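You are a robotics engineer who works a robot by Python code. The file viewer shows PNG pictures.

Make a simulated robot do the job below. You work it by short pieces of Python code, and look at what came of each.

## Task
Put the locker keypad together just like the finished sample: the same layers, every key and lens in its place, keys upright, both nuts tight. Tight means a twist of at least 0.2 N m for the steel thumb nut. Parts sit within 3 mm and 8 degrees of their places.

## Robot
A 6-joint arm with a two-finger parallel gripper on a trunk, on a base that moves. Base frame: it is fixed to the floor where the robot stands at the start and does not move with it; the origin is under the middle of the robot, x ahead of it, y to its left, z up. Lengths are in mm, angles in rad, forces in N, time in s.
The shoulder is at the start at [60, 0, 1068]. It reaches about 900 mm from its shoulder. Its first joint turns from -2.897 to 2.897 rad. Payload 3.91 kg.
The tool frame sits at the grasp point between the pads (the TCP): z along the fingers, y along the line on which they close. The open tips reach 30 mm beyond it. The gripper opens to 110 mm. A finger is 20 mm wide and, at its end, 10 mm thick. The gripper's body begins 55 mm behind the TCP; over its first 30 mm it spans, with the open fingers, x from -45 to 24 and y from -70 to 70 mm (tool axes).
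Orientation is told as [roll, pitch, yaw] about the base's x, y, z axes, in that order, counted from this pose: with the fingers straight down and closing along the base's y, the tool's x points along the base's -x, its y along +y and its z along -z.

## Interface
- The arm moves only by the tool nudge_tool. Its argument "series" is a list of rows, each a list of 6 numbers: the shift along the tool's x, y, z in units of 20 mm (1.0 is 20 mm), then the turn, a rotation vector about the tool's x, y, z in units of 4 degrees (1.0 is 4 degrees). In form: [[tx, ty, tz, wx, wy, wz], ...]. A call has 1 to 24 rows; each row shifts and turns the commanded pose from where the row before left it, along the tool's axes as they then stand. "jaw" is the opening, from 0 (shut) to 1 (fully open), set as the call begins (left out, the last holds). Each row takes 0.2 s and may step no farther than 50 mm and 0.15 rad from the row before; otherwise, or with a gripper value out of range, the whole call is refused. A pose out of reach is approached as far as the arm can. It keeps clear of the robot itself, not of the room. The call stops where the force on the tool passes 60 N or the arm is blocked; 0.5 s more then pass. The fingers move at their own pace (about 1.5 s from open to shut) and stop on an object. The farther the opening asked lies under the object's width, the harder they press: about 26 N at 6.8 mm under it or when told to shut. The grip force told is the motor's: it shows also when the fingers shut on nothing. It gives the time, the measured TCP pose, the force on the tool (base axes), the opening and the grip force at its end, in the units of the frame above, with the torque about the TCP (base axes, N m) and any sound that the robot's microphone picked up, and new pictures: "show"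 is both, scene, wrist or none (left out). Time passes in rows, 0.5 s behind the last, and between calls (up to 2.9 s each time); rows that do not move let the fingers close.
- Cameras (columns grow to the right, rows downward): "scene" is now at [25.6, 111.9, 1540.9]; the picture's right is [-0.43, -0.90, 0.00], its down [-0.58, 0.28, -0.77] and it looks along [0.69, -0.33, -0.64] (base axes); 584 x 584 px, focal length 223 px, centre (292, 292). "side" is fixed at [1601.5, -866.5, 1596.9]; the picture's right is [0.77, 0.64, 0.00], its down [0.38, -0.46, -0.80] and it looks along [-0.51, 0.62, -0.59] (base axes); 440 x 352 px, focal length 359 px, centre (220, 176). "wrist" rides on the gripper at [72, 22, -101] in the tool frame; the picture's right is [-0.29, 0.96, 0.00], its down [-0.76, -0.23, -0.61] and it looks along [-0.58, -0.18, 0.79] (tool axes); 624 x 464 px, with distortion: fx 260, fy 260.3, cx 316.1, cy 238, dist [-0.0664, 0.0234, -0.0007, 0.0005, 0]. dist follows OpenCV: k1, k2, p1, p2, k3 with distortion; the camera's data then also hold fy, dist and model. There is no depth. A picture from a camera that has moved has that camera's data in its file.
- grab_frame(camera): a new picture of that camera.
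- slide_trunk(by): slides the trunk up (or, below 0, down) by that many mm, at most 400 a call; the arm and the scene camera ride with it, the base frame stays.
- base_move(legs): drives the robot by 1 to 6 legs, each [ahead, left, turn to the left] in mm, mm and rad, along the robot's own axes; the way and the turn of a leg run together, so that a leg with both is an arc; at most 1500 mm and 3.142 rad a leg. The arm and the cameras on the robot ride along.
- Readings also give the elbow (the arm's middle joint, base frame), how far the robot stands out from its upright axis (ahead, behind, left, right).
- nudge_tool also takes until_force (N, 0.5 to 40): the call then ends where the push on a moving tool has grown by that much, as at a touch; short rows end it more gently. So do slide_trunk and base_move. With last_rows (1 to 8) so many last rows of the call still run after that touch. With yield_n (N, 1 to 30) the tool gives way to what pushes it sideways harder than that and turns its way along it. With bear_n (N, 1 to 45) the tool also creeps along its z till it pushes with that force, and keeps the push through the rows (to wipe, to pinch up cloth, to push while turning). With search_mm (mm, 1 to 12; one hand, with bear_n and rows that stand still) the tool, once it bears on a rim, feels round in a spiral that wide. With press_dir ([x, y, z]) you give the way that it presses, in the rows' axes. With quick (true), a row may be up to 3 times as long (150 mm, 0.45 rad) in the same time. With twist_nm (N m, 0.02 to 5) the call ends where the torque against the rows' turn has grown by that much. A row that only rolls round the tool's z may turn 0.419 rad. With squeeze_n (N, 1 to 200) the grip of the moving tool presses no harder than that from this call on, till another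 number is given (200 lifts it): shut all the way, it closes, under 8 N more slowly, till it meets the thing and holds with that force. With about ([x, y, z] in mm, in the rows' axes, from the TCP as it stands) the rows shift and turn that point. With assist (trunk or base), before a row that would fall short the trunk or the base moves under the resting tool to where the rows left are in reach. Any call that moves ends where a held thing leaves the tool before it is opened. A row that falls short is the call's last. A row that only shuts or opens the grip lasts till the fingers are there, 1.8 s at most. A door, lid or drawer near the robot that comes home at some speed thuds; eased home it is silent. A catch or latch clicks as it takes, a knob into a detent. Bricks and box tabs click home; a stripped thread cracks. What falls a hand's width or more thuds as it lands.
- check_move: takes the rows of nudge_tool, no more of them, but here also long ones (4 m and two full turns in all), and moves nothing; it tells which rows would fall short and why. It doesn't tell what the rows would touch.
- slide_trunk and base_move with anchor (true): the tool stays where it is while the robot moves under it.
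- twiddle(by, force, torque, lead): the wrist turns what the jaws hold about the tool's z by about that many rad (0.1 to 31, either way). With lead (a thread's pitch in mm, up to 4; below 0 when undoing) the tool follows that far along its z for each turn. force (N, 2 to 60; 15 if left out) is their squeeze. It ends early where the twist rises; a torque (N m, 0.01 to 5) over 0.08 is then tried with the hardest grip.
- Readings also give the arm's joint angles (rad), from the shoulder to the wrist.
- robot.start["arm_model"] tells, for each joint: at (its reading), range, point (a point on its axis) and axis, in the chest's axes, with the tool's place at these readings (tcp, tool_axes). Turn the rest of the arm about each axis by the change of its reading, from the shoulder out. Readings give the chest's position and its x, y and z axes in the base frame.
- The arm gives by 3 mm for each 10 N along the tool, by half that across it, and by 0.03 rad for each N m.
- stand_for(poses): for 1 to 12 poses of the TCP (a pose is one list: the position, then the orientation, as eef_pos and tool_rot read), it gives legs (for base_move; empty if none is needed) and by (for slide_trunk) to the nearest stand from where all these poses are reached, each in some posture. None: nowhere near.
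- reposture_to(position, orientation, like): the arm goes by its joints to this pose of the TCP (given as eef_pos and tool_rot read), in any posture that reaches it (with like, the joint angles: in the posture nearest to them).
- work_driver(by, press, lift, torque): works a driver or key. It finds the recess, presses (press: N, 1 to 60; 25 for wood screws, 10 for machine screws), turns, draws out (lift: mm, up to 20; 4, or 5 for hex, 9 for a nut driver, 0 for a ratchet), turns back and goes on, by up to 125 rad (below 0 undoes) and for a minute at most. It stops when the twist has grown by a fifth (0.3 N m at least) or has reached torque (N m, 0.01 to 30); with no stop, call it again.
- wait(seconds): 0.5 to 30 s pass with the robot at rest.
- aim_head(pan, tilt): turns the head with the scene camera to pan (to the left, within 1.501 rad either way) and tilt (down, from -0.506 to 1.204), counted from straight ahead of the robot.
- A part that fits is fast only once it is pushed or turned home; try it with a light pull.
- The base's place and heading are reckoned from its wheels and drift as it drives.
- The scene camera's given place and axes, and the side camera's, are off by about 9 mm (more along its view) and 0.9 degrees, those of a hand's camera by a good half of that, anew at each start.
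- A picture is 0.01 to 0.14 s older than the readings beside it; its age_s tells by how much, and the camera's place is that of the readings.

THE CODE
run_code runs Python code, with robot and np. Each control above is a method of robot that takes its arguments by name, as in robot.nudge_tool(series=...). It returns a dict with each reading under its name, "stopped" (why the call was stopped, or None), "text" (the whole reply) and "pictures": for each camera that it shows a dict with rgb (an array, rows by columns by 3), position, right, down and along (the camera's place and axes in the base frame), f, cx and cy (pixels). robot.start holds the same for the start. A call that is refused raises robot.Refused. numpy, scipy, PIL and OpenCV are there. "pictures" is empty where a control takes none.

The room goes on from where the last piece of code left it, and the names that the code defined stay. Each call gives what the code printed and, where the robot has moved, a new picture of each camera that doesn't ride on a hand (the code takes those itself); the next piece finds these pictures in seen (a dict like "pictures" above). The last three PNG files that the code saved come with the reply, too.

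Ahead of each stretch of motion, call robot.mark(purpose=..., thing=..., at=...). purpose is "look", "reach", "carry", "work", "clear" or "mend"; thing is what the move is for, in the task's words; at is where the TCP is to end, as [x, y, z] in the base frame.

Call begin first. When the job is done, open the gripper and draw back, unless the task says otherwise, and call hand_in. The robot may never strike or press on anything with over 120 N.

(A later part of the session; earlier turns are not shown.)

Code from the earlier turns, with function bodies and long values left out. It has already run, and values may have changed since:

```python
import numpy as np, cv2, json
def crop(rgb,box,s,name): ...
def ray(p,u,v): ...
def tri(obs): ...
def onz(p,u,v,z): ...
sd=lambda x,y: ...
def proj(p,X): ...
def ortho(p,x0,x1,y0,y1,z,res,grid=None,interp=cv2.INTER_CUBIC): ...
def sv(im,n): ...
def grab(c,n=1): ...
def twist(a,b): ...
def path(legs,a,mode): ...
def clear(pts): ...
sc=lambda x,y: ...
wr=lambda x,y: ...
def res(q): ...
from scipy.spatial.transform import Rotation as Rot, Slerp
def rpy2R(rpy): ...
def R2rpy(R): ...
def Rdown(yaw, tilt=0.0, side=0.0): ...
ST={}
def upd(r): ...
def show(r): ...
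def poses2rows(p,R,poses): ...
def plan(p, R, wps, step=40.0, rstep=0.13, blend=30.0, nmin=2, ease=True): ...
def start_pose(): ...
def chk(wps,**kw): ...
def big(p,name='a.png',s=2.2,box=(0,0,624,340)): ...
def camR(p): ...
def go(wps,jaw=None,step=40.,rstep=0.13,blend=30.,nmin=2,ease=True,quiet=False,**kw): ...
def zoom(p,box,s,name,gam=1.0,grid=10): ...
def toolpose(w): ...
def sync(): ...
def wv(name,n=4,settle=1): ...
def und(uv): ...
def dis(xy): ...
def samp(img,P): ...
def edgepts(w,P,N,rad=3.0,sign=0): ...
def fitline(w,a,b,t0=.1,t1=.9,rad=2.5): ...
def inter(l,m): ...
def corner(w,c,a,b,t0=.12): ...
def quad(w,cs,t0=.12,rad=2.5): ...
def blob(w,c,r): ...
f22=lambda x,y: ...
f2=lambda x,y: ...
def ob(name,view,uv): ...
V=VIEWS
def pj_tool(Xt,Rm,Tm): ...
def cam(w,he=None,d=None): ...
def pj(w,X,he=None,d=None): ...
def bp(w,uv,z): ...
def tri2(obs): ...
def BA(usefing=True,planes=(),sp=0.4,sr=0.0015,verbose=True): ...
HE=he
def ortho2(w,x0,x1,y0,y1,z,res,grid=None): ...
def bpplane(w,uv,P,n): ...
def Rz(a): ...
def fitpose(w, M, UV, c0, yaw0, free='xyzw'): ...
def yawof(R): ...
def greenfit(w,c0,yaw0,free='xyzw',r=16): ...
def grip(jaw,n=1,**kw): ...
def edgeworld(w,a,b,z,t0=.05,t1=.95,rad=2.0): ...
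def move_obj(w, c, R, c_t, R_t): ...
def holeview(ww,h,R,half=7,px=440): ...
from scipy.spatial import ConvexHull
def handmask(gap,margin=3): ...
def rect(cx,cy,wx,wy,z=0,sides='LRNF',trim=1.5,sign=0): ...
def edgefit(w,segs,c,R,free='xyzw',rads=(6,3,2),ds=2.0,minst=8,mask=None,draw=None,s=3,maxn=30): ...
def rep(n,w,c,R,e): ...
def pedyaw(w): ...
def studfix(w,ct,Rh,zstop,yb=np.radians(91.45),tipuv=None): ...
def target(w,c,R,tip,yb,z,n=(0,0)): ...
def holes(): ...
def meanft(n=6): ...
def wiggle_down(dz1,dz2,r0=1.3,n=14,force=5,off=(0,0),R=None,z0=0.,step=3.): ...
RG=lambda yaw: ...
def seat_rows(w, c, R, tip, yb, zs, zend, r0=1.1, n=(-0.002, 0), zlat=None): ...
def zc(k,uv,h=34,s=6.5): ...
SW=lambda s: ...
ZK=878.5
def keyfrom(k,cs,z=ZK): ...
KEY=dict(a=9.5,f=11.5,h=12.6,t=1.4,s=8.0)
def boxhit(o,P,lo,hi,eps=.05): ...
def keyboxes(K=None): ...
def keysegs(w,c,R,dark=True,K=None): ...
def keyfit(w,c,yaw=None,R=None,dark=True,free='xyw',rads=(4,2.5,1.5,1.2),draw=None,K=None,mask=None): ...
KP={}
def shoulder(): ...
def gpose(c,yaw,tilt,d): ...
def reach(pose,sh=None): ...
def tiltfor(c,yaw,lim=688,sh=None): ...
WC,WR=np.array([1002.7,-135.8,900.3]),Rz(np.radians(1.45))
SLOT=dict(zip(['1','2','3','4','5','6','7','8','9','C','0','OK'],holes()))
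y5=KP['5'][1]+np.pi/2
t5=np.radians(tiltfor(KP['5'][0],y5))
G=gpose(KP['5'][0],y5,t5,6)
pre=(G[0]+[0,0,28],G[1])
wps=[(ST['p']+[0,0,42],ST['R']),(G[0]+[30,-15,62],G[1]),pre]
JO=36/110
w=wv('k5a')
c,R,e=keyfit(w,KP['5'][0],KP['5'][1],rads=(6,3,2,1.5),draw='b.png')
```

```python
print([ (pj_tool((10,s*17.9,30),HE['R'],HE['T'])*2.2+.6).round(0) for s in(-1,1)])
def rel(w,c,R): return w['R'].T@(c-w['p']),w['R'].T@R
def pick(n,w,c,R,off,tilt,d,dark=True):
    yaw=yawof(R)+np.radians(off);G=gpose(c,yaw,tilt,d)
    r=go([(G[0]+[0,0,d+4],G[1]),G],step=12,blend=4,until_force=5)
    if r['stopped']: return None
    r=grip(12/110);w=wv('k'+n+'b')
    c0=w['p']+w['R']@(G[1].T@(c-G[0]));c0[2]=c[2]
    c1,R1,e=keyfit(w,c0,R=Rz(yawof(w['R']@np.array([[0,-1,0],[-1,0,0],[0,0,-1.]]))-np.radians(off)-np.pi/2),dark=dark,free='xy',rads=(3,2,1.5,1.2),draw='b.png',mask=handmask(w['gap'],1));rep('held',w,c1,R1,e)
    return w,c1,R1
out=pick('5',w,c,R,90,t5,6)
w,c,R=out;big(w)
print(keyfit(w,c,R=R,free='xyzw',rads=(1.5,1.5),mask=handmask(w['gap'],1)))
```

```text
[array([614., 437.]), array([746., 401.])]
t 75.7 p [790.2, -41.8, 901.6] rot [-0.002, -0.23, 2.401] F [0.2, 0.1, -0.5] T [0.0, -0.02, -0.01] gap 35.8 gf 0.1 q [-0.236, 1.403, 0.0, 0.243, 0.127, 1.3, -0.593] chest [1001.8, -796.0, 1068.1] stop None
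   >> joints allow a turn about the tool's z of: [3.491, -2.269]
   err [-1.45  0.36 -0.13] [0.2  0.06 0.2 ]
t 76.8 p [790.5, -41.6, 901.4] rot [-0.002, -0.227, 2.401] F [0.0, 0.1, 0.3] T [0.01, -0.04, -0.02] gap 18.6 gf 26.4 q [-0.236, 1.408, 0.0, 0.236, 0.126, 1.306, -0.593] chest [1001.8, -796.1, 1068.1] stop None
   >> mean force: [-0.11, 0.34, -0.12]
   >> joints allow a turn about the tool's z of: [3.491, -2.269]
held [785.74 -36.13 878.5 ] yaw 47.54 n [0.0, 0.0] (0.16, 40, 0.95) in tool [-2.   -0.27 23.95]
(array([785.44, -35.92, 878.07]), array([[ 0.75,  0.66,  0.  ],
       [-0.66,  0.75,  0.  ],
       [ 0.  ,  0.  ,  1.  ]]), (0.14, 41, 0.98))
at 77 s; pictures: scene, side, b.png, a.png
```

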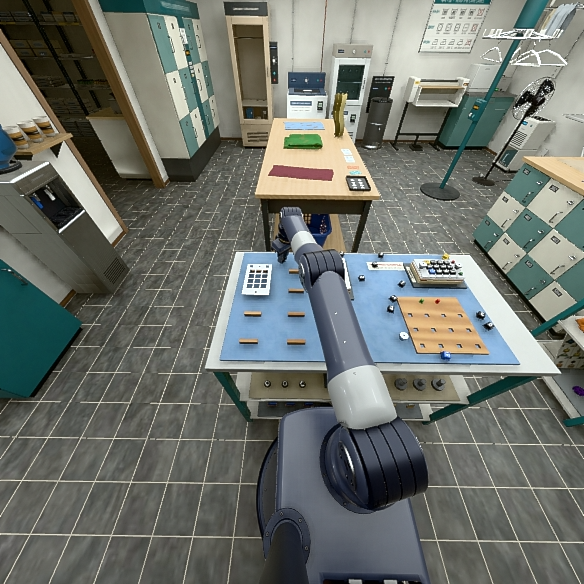

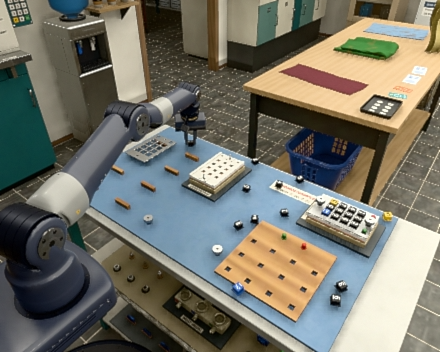

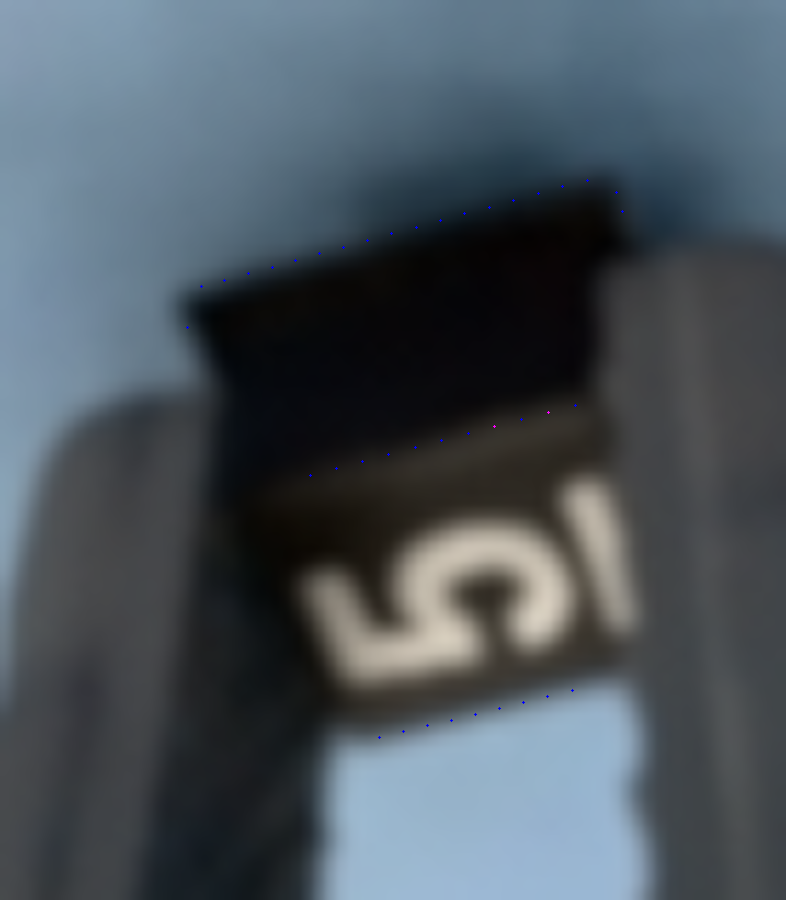

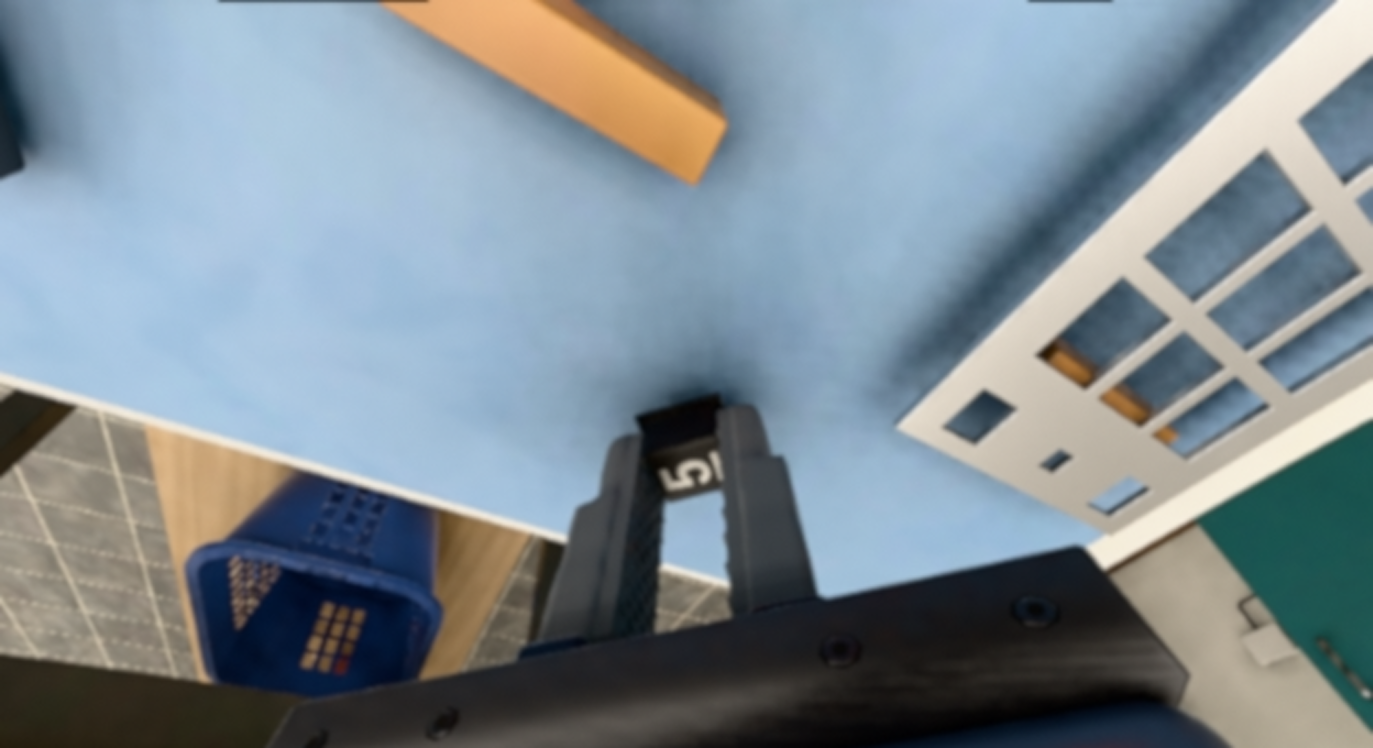

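```python
TIP=32.7
def gpose(c,yaw,tilt,d):
    R=Rdown(yaw,tilt);return np.array(c)-[0,0,d]-TIP*R[:,2]+0.8*R[:,0],R
def hullmask(m,w,P,dil=2):
    u=pj(w,P);u=np.clip(u,-2000,2000);t=np.zeros_like(m);cv2.fillConvexPoly(t,np.round(u[ConvexHull(u).vertices]).astype(np.int32),1)
    m|=cv2.dilate(t,np.ones((2*dil+1,2*dil+1),np.uint8))
def boxpts(lo,hi): return np.array([[x,y,z] for x in(lo[0],hi[0]) for y in(lo[1],hi[1]) for z in(lo[2],hi[2])],float)
PLACED={}
LENSXY={'red':(-34,71),'green':(34,71)}
def platemask(w,c,R,held=None):
    m=handmask(w['gap'],3)
    for n in PLACED:
        if n in SLOT:
            for lo,hi in keyboxes(): hullmask(m,w,(boxpts(lo,hi)+[*SLOT[n],14])@R.T+c,3)
        else: hullmask(m,w,(boxpts((-8,-8,0),(8,8,15))+[*LENSXY[n],0])@R.T+c,3)
    for y in(-71,71): hullmask(m,w,(boxpts((-3.3,-3.3,0),(3.3,3.3,20))+[0,y,0])@R.T+c,2)
    if held is not None:
        for lo,hi in held[2]: hullmask(m,w,boxpts(lo,hi)@held[1].T+held[0],3)
    return m
KB=keyboxes()+[(np.array([-5.7,-5.7,-22]),np.array([5.7,5.7,-14]))]
RAIL=3.7
def platesegs(w,c,R,outline=True):
    o=(cam(w)[0]-c)@R
    s=sum([rect(*SLOT[n],12.3,12.3,sign=1) for n in SLOT if n not in PLACED],[])+sum([rect(*LENSXY[n],8.2,8.2,sign=1) for n in LENSXY if n not in PLACED],[])
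    if outline:
        if o[0]<50: s+=rect(0,0,104,168,z=RAIL,sides='R',sign=-1,trim=4)
        if o[0]>-50: s+=rect(0,0,104,168,z=RAIL,sides='L',sign=-1,trim=4)
        if o[1]<80: s+=rect(0,0,84,168,z=0,sides='F',sign=-1,trim=4)[:0]
    return s
def platefit(w,held=None,free='xyzw',c=None,R=None,rads=(5,3,1.5),draw=None,outline=True):
    c=WC if c is None else c;R=WR if R is None else R
    for i,r in enumerate(rads):
        c,R,e=edgefit(w,platesegs(w,c,R,outline and i>0),c,R,free if i else 'xy',rads=(r,),mask=platemask(w,c,R,held),draw=draw if i==len(rads)-1 else None,maxn=20,minst=10)
    return c,R,e
def hold(ct,Rh,ck,Rk):
    Rt=Rk@Rh.T;return ck-Rt@ct,Rt
def slotpos(n,dz,c=None,R=None):
    c=WC if c is None else c;R=WR if R is None else R
    return c+R@[*(SLOT[n] if n in SLOT else LENSXY[n]),0]+[0,0,dz]
ct,Rh=rel(w,c,R);HELD=dict(n='5',ct=ct,Rh=Rh,dark=True)
H=lambda ck,Rk:hold(HELD['ct'],HELD['Rh'],np.array(ck,float),Rk)
def mixR(Ra,Rb,t):
    a,b=yawof(Ra),yawof(Rb);return Rz(a+(b-a)*t-np.pi/2)
wps=[H(c+[4,-6,40],R),H([930,-100,952],mixR(R,WR,.8)),H(slotpos('5',50),WR),H(slotpos('5',30),WR)]
chk(wps);print([round(reach(q)) for q in wps])
robot.mark(purpose='carry',thing='key 5',at=H(slotpos('5',15),WR)[0].tolist())
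go(wps,blend=25)
def look_pre(name,draw=True):
    w=wv(name);ck=w['p']+w['R']@HELD['ct'];Rk=w['R']@HELD['Rh']
    cp,Rp,e=platefit(w,(ck,Rk,KB),draw='b.png' if draw else None);rep('plate',w,cp,Rp,e)
    k2,R2,e=keyfit(w,ck,R=Rk,dark=HELD['dark'],free='xy',rads=(2,1.5,1.2),mask=handmask(w['gap'],1),draw='c.png' if draw else None);print('key refit shift (tool)',w['R'].T@(k2-ck),e)
    b=ck+Rk@[0,0,-22];print('stem end rel. hole',(b-slotpos(HELD['n'],0,cp,Rp))@Rp,'yaw off %.2f'%np.degrees(yawof(Rk)-yawof(Rp)),'lean',Rk[:2,2].round(3).tolist())
    return w,ck,Rk,cp,Rp,k2
w,ck,Rk,cp,Rp,k2=look_pre('k5c');big(w)
```

```text
10 every row is in reach
[684, 638, 626, 623]
t 79.6 p [1009.1, -123.6, 952.6] rot [-0.004, -0.227, -3.116] F [-1.3, 0.2, -0.6] T [0.01, -0.02, -0.03] gap 18.6 gf 26.4 q [0.113, 1.054, 0.0, 0.792, 0.236, 1.323, -1.744] chest [1002.5, -796.3, 1068.1] stop None
   >> joints allow a turn about the tool's z of: [4.712, -1.222]
   err [-0.58 -1.19 -0.6 ] [ 0.17  0.07 -0.02]
plate [ 999.71 -136.63  900.61] yaw 91.61 n [0.0, 0.0] (0.1, 138, 0.96) in tool [ 1.9  12.72 53.78]
key refit shift (tool) [ 0.03  0.06 -0.01] (0.34, 40, 0.88)
stem end rel. hole [ 2.97 -0.58  7.99] yaw off -0.35 lean [0.001, -0.003]
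at 80 s; pictures: scene, side, b.png, c.png, a.png
```

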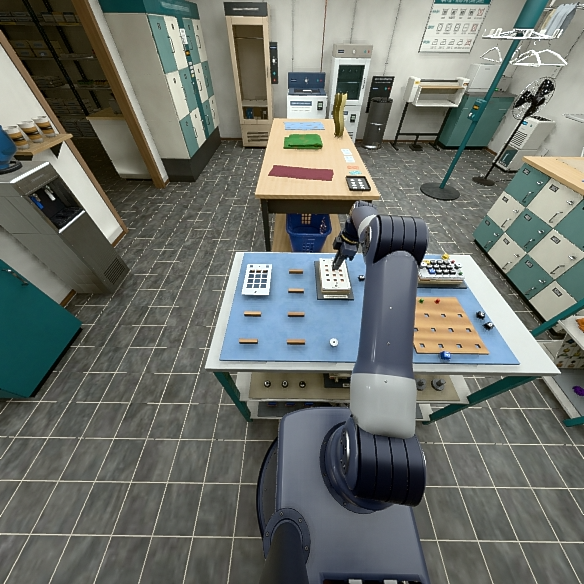

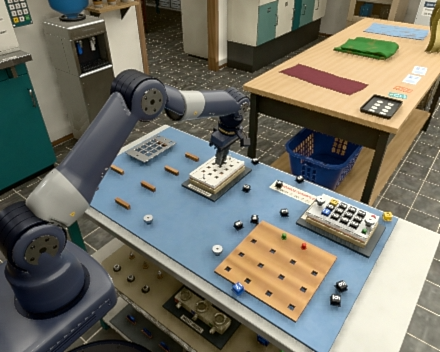

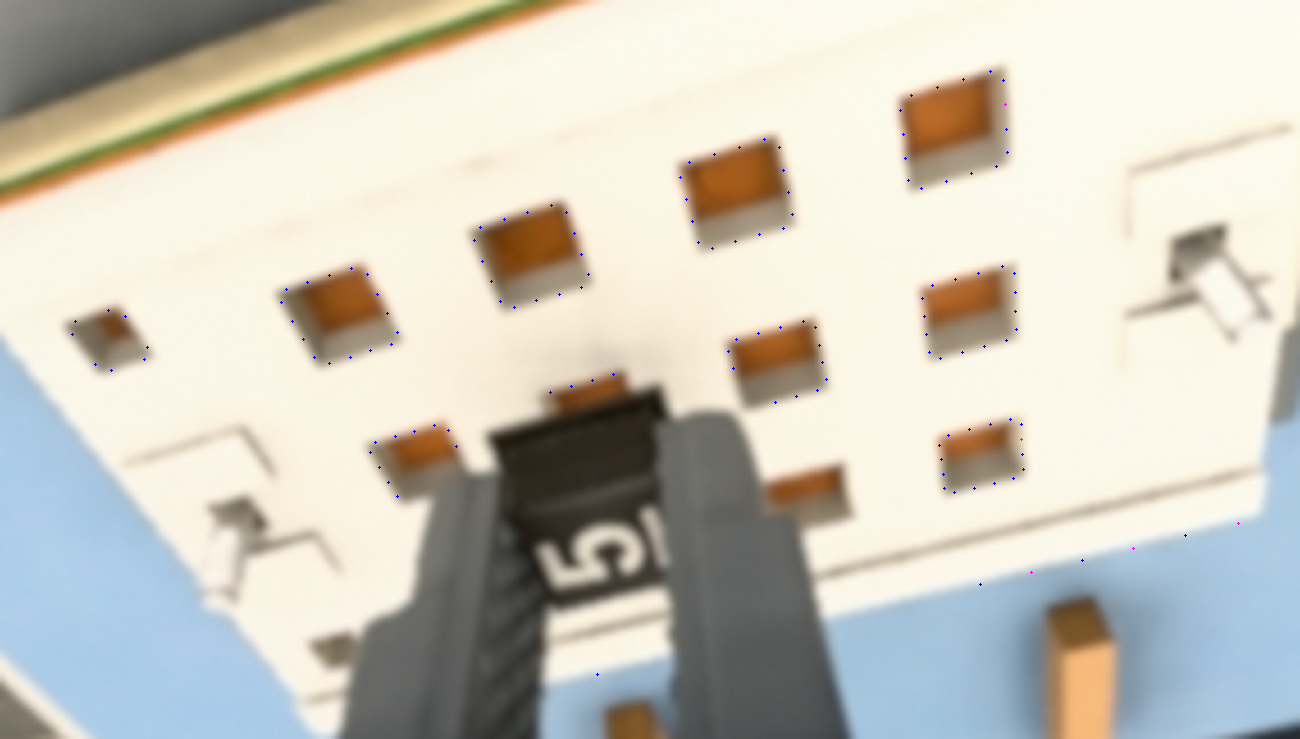

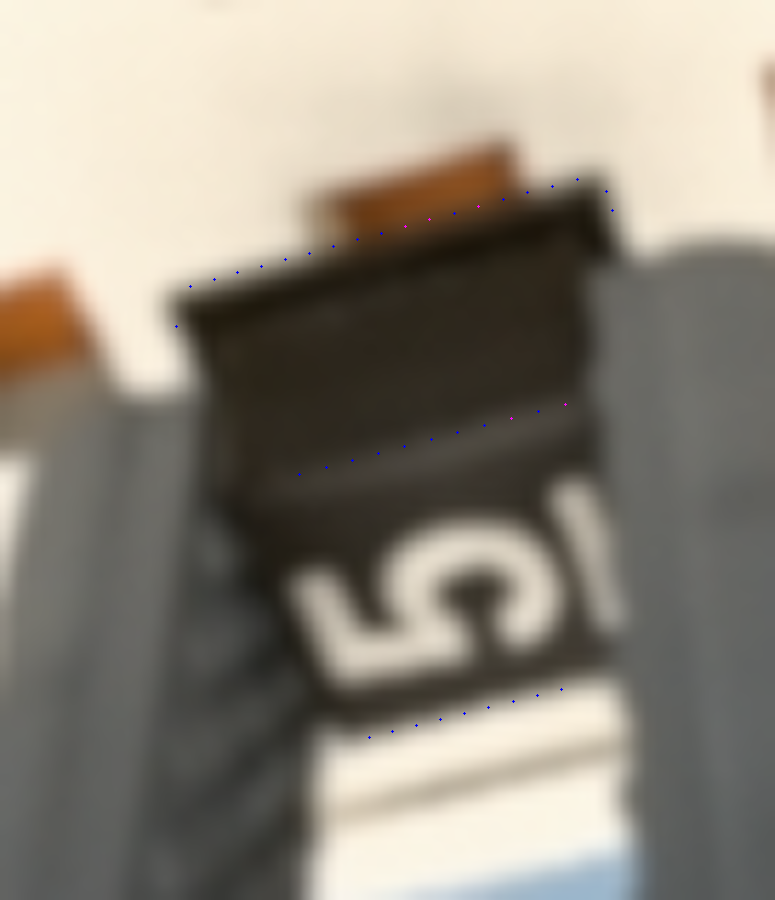

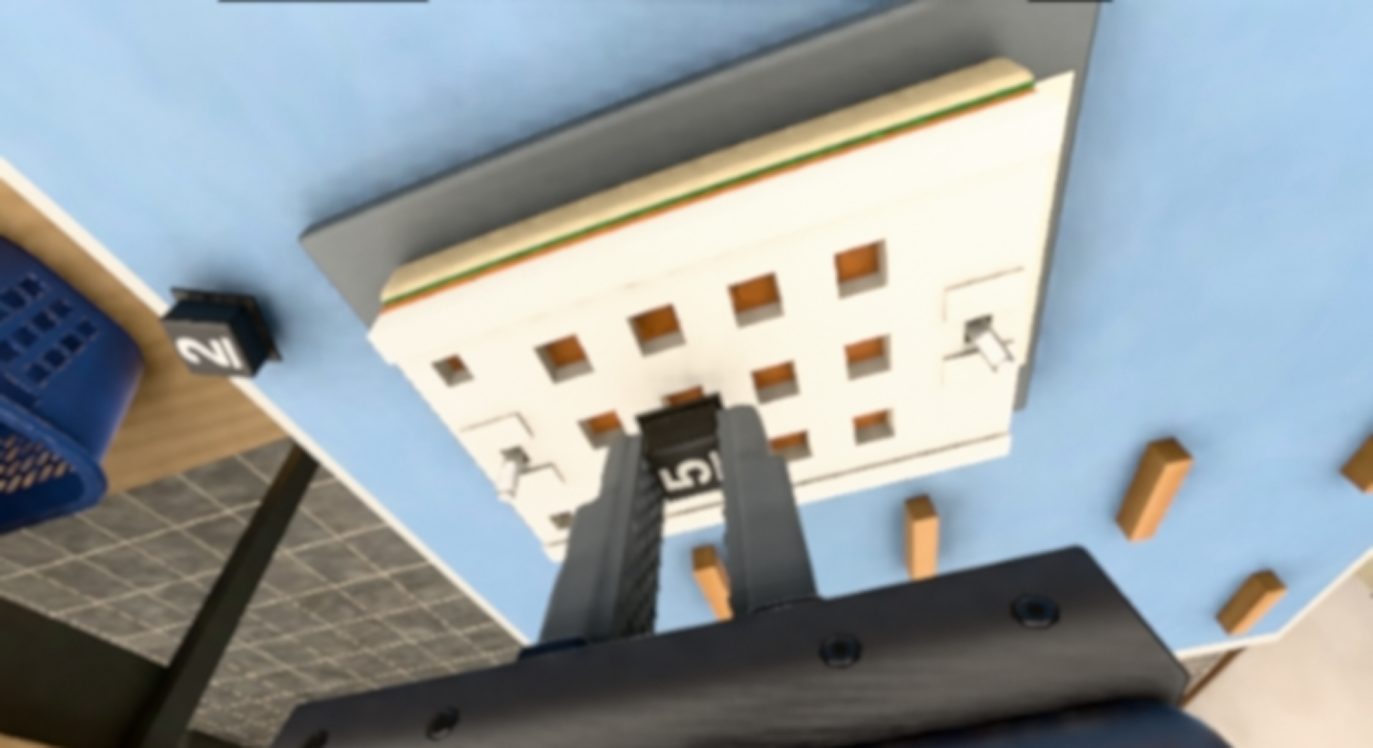

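```python
def insert(n,w,ck,Rk,cp,Rp,ztop,force=4,L=22,bias=(0,0)):
    ct,Rh=rel(w,ck,Rk);Rt=Rz(yawof(Rp)-np.pi/2);b=w['R']@np.r_[bias,0];b[2]=0
    T=lambda dz:hold(ct,Rh,slotpos(n,dz,cp,Rp)+b,Rt)
    z0=ck[2]-cp[2];zs=[max(L+3.5,min(z0,(z0+L+2.5)/2)),L+2.5,L+1.5]
    m=int(np.ceil((L+1.5-ztop)/2.5));zs+=[L+1.5+(ztop-L-1.5)*(i+1)/m for i in range(m)]
    r=upd(robot.nudge_tool(series=poses2rows(w['p'],w['R'],[T(z) for z in zs]),until_force=force));show(r);return r
insert('5',w,ck,Rk,cp,Rp,14.5)
w,ck,Rk,cp,Rp,k2=look_pre('k5d');big(w)
```

```text
t 81.4 p [1006.3, -122.3, 944.9] rot [0.004, -0.226, -3.113] F [0.6, -1.3, -0.1] T [0.0, -0.03, -0.03] gap 18.6 gf 25.9 q [0.106, 1.07, 0.0, 0.785, 0.234, 1.321, -1.744] chest [1002.5, -796.3, 1068.0] stop stopped in row 7: the force on the tool changed by as much as was asked; the commanded pose now lies on the row's line, as far along as the tool got
   >> joints allow a turn about the tool's z of: [4.712, -1.222]
   >> stopped in row 7: the force on the tool changed by as much as was asked; the commanded pose now lies on the row's line, as far along as the tool got
plate [1000.18 -136.47  900.78] yaw 91.59 n [0.0, 0.0] (0.14, 133, 0.94) in tool [ 2.67 13.01 45.27]
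key refit shift (tool) [ 0.15  0.08 -0.03] (0.17, 40, 0.9)
stem end rel. hole [ 0.2  -0.24 -0.22] yaw off 0.09 lean [0.0, 0.004]
at 81 s; pictures: scene, side, b.png, c.png, a.png
```

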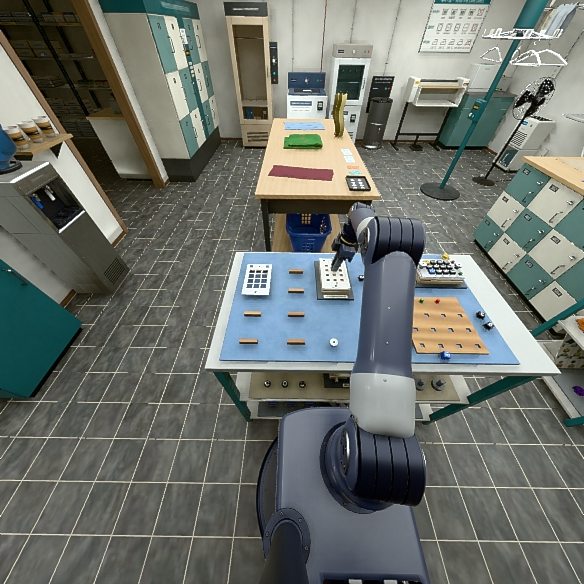

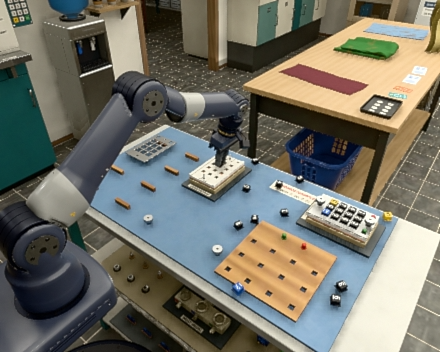

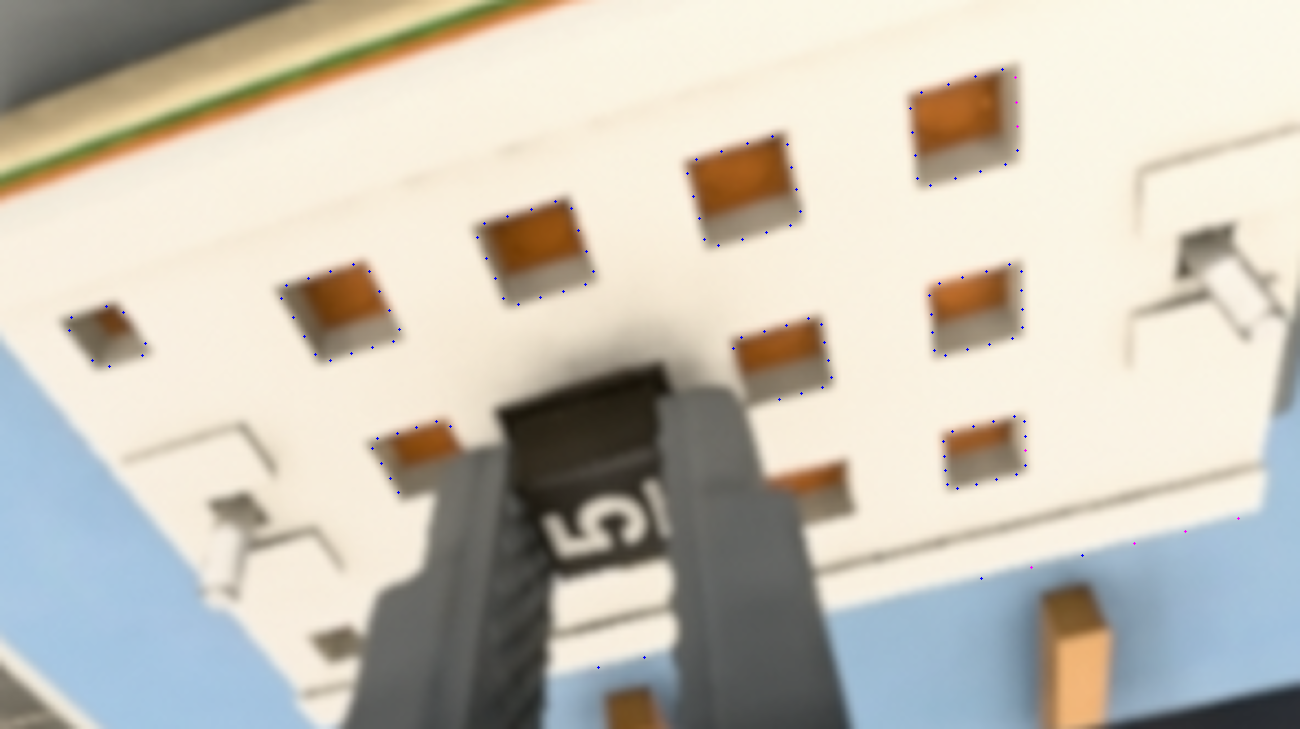

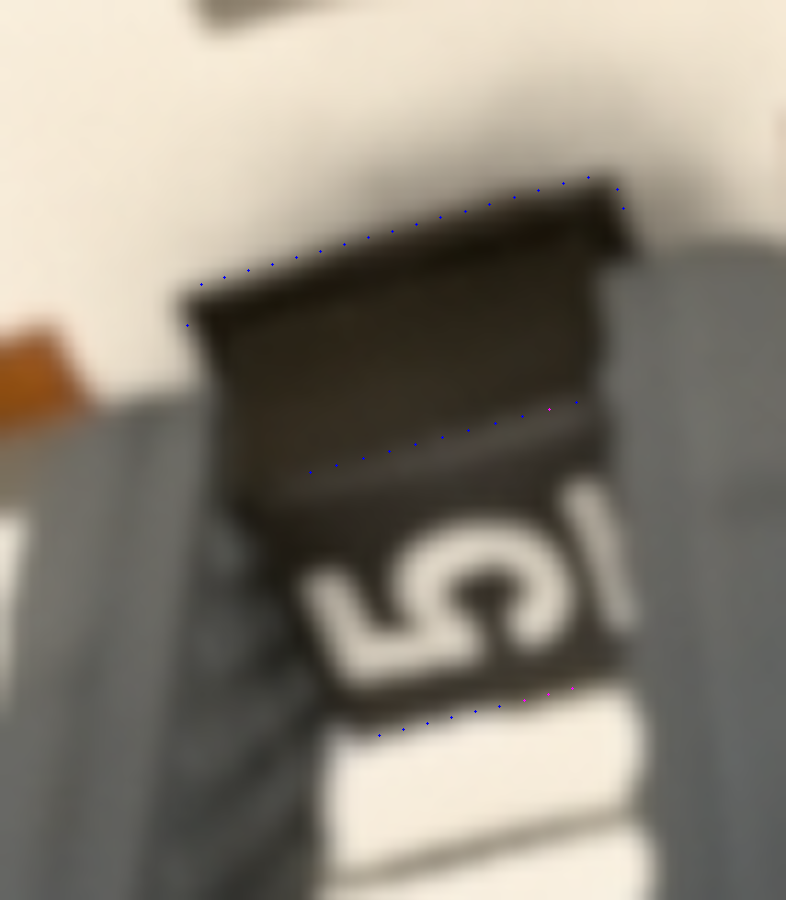

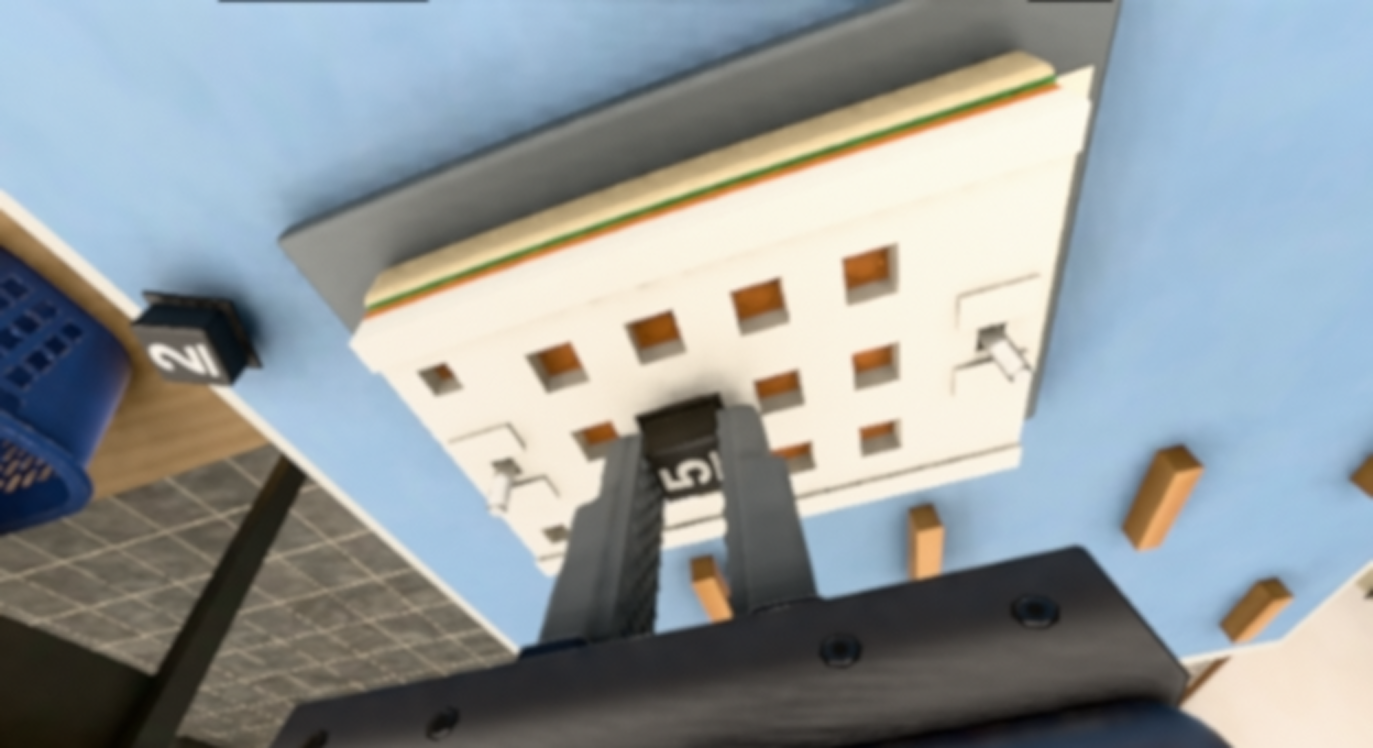

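```python
def feel(bear=5,mm=2):
    sync();d=ST['R'].T@[0,0,-1.]
    r=upd(robot.nudge_tool(series=[[0]*6]*2,bear_n=bear,search_mm=mm,press_dir=[float(x) for x in d]));show(r);return r
robot.mark(purpose='work',thing='key 5',at=H(slotpos('5',14),WR)[0].tolist())
feel()
w,ck,Rk,cp,Rp,k2=look_pre('k5e');big(w)
```

```text
t 83.9 p [1006.7, -122.9, 938.3] rot [0.007, -0.229, -3.114] F [0.4, 0.5, -0.6] T [0.03, -0.03, -0.02] gap 18.6 gf 26.1 q [0.108, 1.08, 0.0, 0.785, 0.234, 1.314, -1.745] chest [1002.5, -796.3, 1068.0] stop stopped in row 2: it sank and bears again, or is held from two sides; the commanded pose is now the measured one
   >> mean force: [1.19, -0.23, 3.02]
   >> joints allow a turn about the tool's z of: [4.712, -1.222]
   >> the tool went since the first touch: [0.2, 0.2, -5.8]
   >> stopped in row 2: it sank and bears again, or is held from two sides; the commanded pose is now the measured one
plate [1000.67 -137.15  899.73] yaw 91.53 n [0.0, 0.0] (0.13, 127, 0.96) in tool [ 0.91 13.28 39.32]
key refit shift (tool) [-0.03  0.07  0.01] (0.21, 40, 0.9)
stem end rel. hole [ 0.57 -0.01 -6.45] yaw off 0.10 lean [0.003, 0.007]
at 84 s; pictures: scene, side, b.png, c.png, a.png
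```

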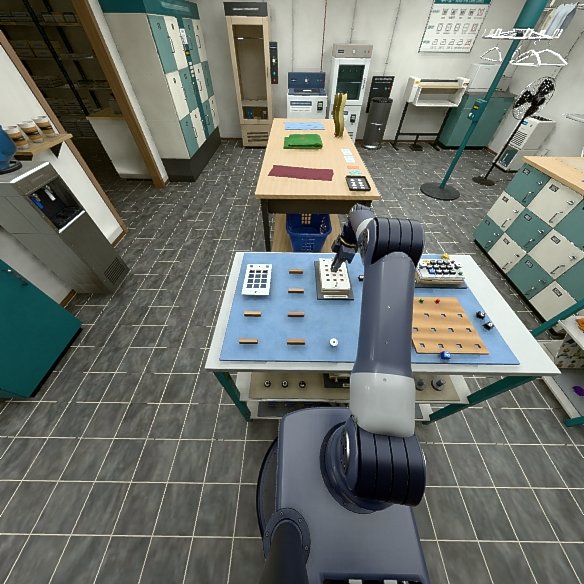

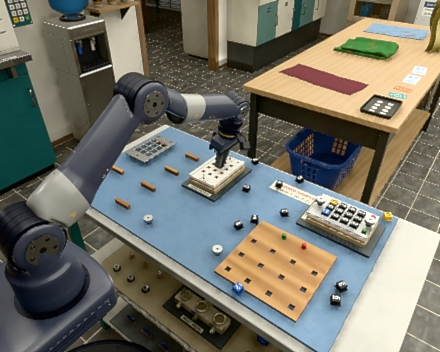

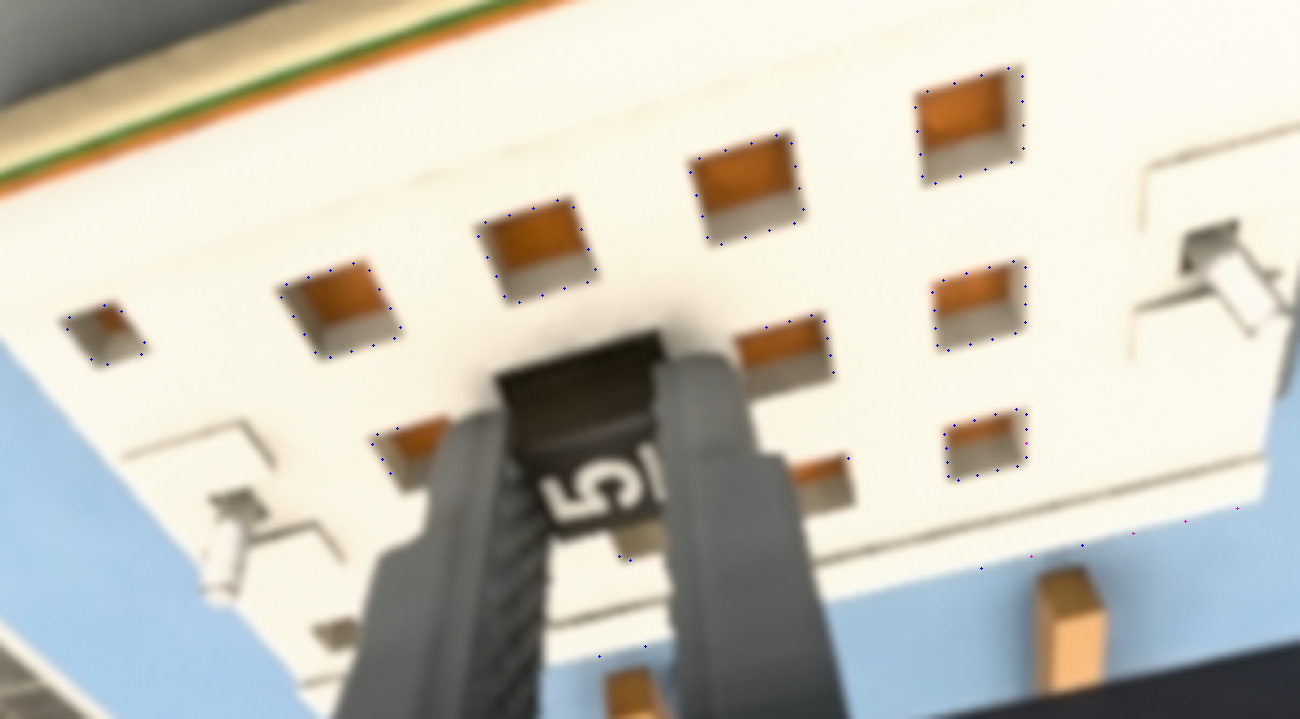

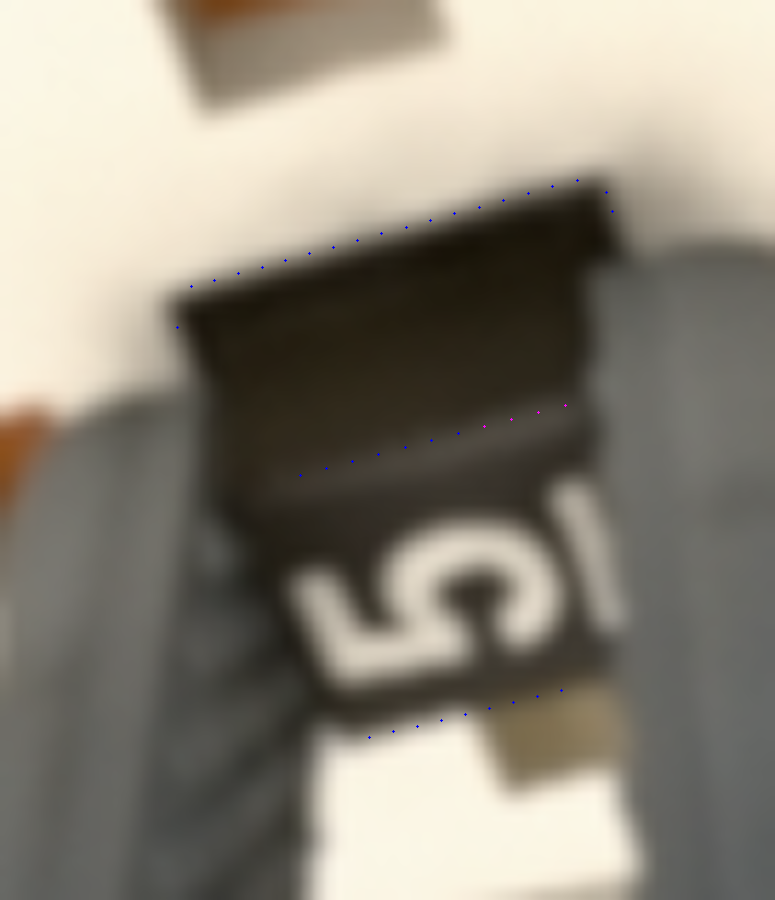

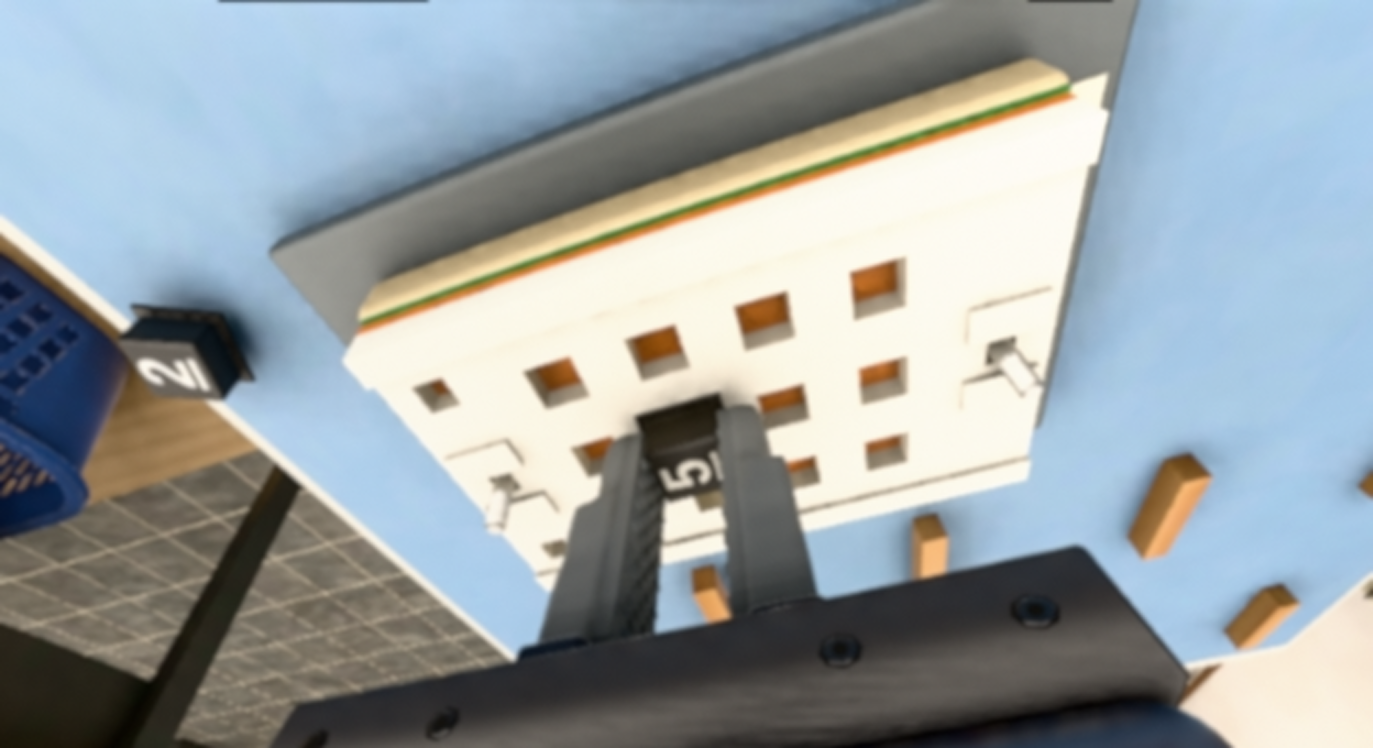

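```python
JO=30/110
def release(n,dark=True):
    robot.mark(purpose='clear',thing=('key ' if n in SLOT else 'lens ')+n,at=(ST['p']+[0,0,25]).tolist())
    grip(JO);w=wv('k'+n+'r');PLACED[n]=1
    cp,Rp,e=platefit(w,None,rads=(4,2,1.5));rep('plate',w,cp,Rp,e);w['plate']=(cp,Rp,e)
    if n in SLOT:
        ck,Rk,e=keyfit(w,slotpos(n,14.6,cp,Rp),R=Rp,dark=dark,free='xyw',rads=(2,1.5,1.2),mask=handmask(w['gap'],1),draw='c.png')
        print('seated key off',(ck-slotpos(n,14.6,cp,Rp))@Rp,'yaw %.1f'%np.degrees(yawof(Rk)-yawof(Rp)),e)
    return w
RAIL=2.0
w=release('5')
def approach(n,off,tilt,d=6.,up=26,hz=936,dark=True,via=None,what=None):
    c,a=KP[n];G=gpose(c,a+np.radians(off),tilt,d);sync();p,R=ST['p'],ST['R']
    tipz=p[2]+TIP*R[2,2];p1=p+[0,0,hz-tipz]
    sh=shoulder();u=p1-G[0];u[2]=0;u/=np.linalg.norm(u)
    p2=G[0]+u*25;p2[2]=max(G[0][2]+up+20,hz-TIP*G[1][2,2]-(0 if np.linalg.norm((p1-G[0])[:2])<150 else 12))
    Rm=Slerp([0,1],Rot.from_matrix([R,G[1]]))(.9).as_matrix()
    wps=[(p1,R)]+(via or [])+[(p2,Rm),(G[0]+[0,0,up],G[1])]
    rows=poses2rows(p,R,plan(p,R,wps,blend=22));t=robot.check_move(series=rows[:24])['text'];print(len(rows),t,[round(reach(q)) for q in wps])
    if 'every row is in reach' not in t: return None
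    robot.mark(purpose='reach',thing=what or 'key '+n,at=G[0].tolist())
    go(wps,blend=22);w=wv('k'+n+'a');big(w)
    if n in LENSXY: return w
    c,R,e=keyfit(w,c,a,dark=dark,rads=(7,4,2,1.5,1.2),draw='b.png');rep(n,w,c,R,e);return w,c,R,e
c,R,e=keyfit(V['k5e'],KP['2'][0]+[-2,0,0],KP['2'][1],rads=(6,3,2,1.5));print(c,np.degrees(yawof(R)),e);KP['2']=((c+KP['2'][0])/2,yawof(R))
t2=np.radians(tiltfor(KP['2'][0],KP['2'][1]));print(np.degrees(t2))
out=approach('2',0,t2)
```

```text
t 85.0 p [1005.5, -122.9, 938.0] rot [0.007, -0.229, -3.114] F [-0.1, -0.4, 0.8] T [-0.01, 0.0, 0.01] gap 29.9 gf 0.0 q [0.106, 1.08, 0.0, 0.787, 0.234, 1.312, -1.745] chest [1002.5, -796.2, 1068.1] stop None
   >> mean force: [0.18, 0.17, 0.03]
   >> joints allow a turn about the tool's z of: [4.712, -1.222]
plate [1000.92 -136.36  899.89] yaw 91.57 n [0.0, 0.0] (0.11, 128, 0.93) in tool [ 1.32 13.15 38.76]
seated key off [-0.11  0.03  0.  ] yaw 0.1 (0.23, 83, 0.86)
[1051.47   13.93  878.5 ] 67.20067269648341 (0.28, 74, 0.8)
17.5
18 every row is in reach [626, 665, 687]
t 89.1 p [1046.5, 4.3, 929.9] rot [0.002, -0.302, 1.17] F [0.1, 0.8, -0.1] T [0.04, -0.01, -0.01] gap 29.9 gf 0.0 q [0.054, 1.368, 0.0, 0.244, -0.113, 1.246, 0.393] chest [1002.4, -796.0, 1068.1] stop None
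   >> joints allow a turn about the tool's z of: [2.618, -3.316]
   err [-1.02 -0.43  0.45] [-0.14  0.18 -0.13]
2 [1052.08   17.3   878.5 ] yaw 66.28 n [0.0, 0.0] (0.21, 83, 0.81) in tool [ 2.33 -0.83 52.07]
at 89 s; pictures: scene, side, c.png, a.png, b.png
```

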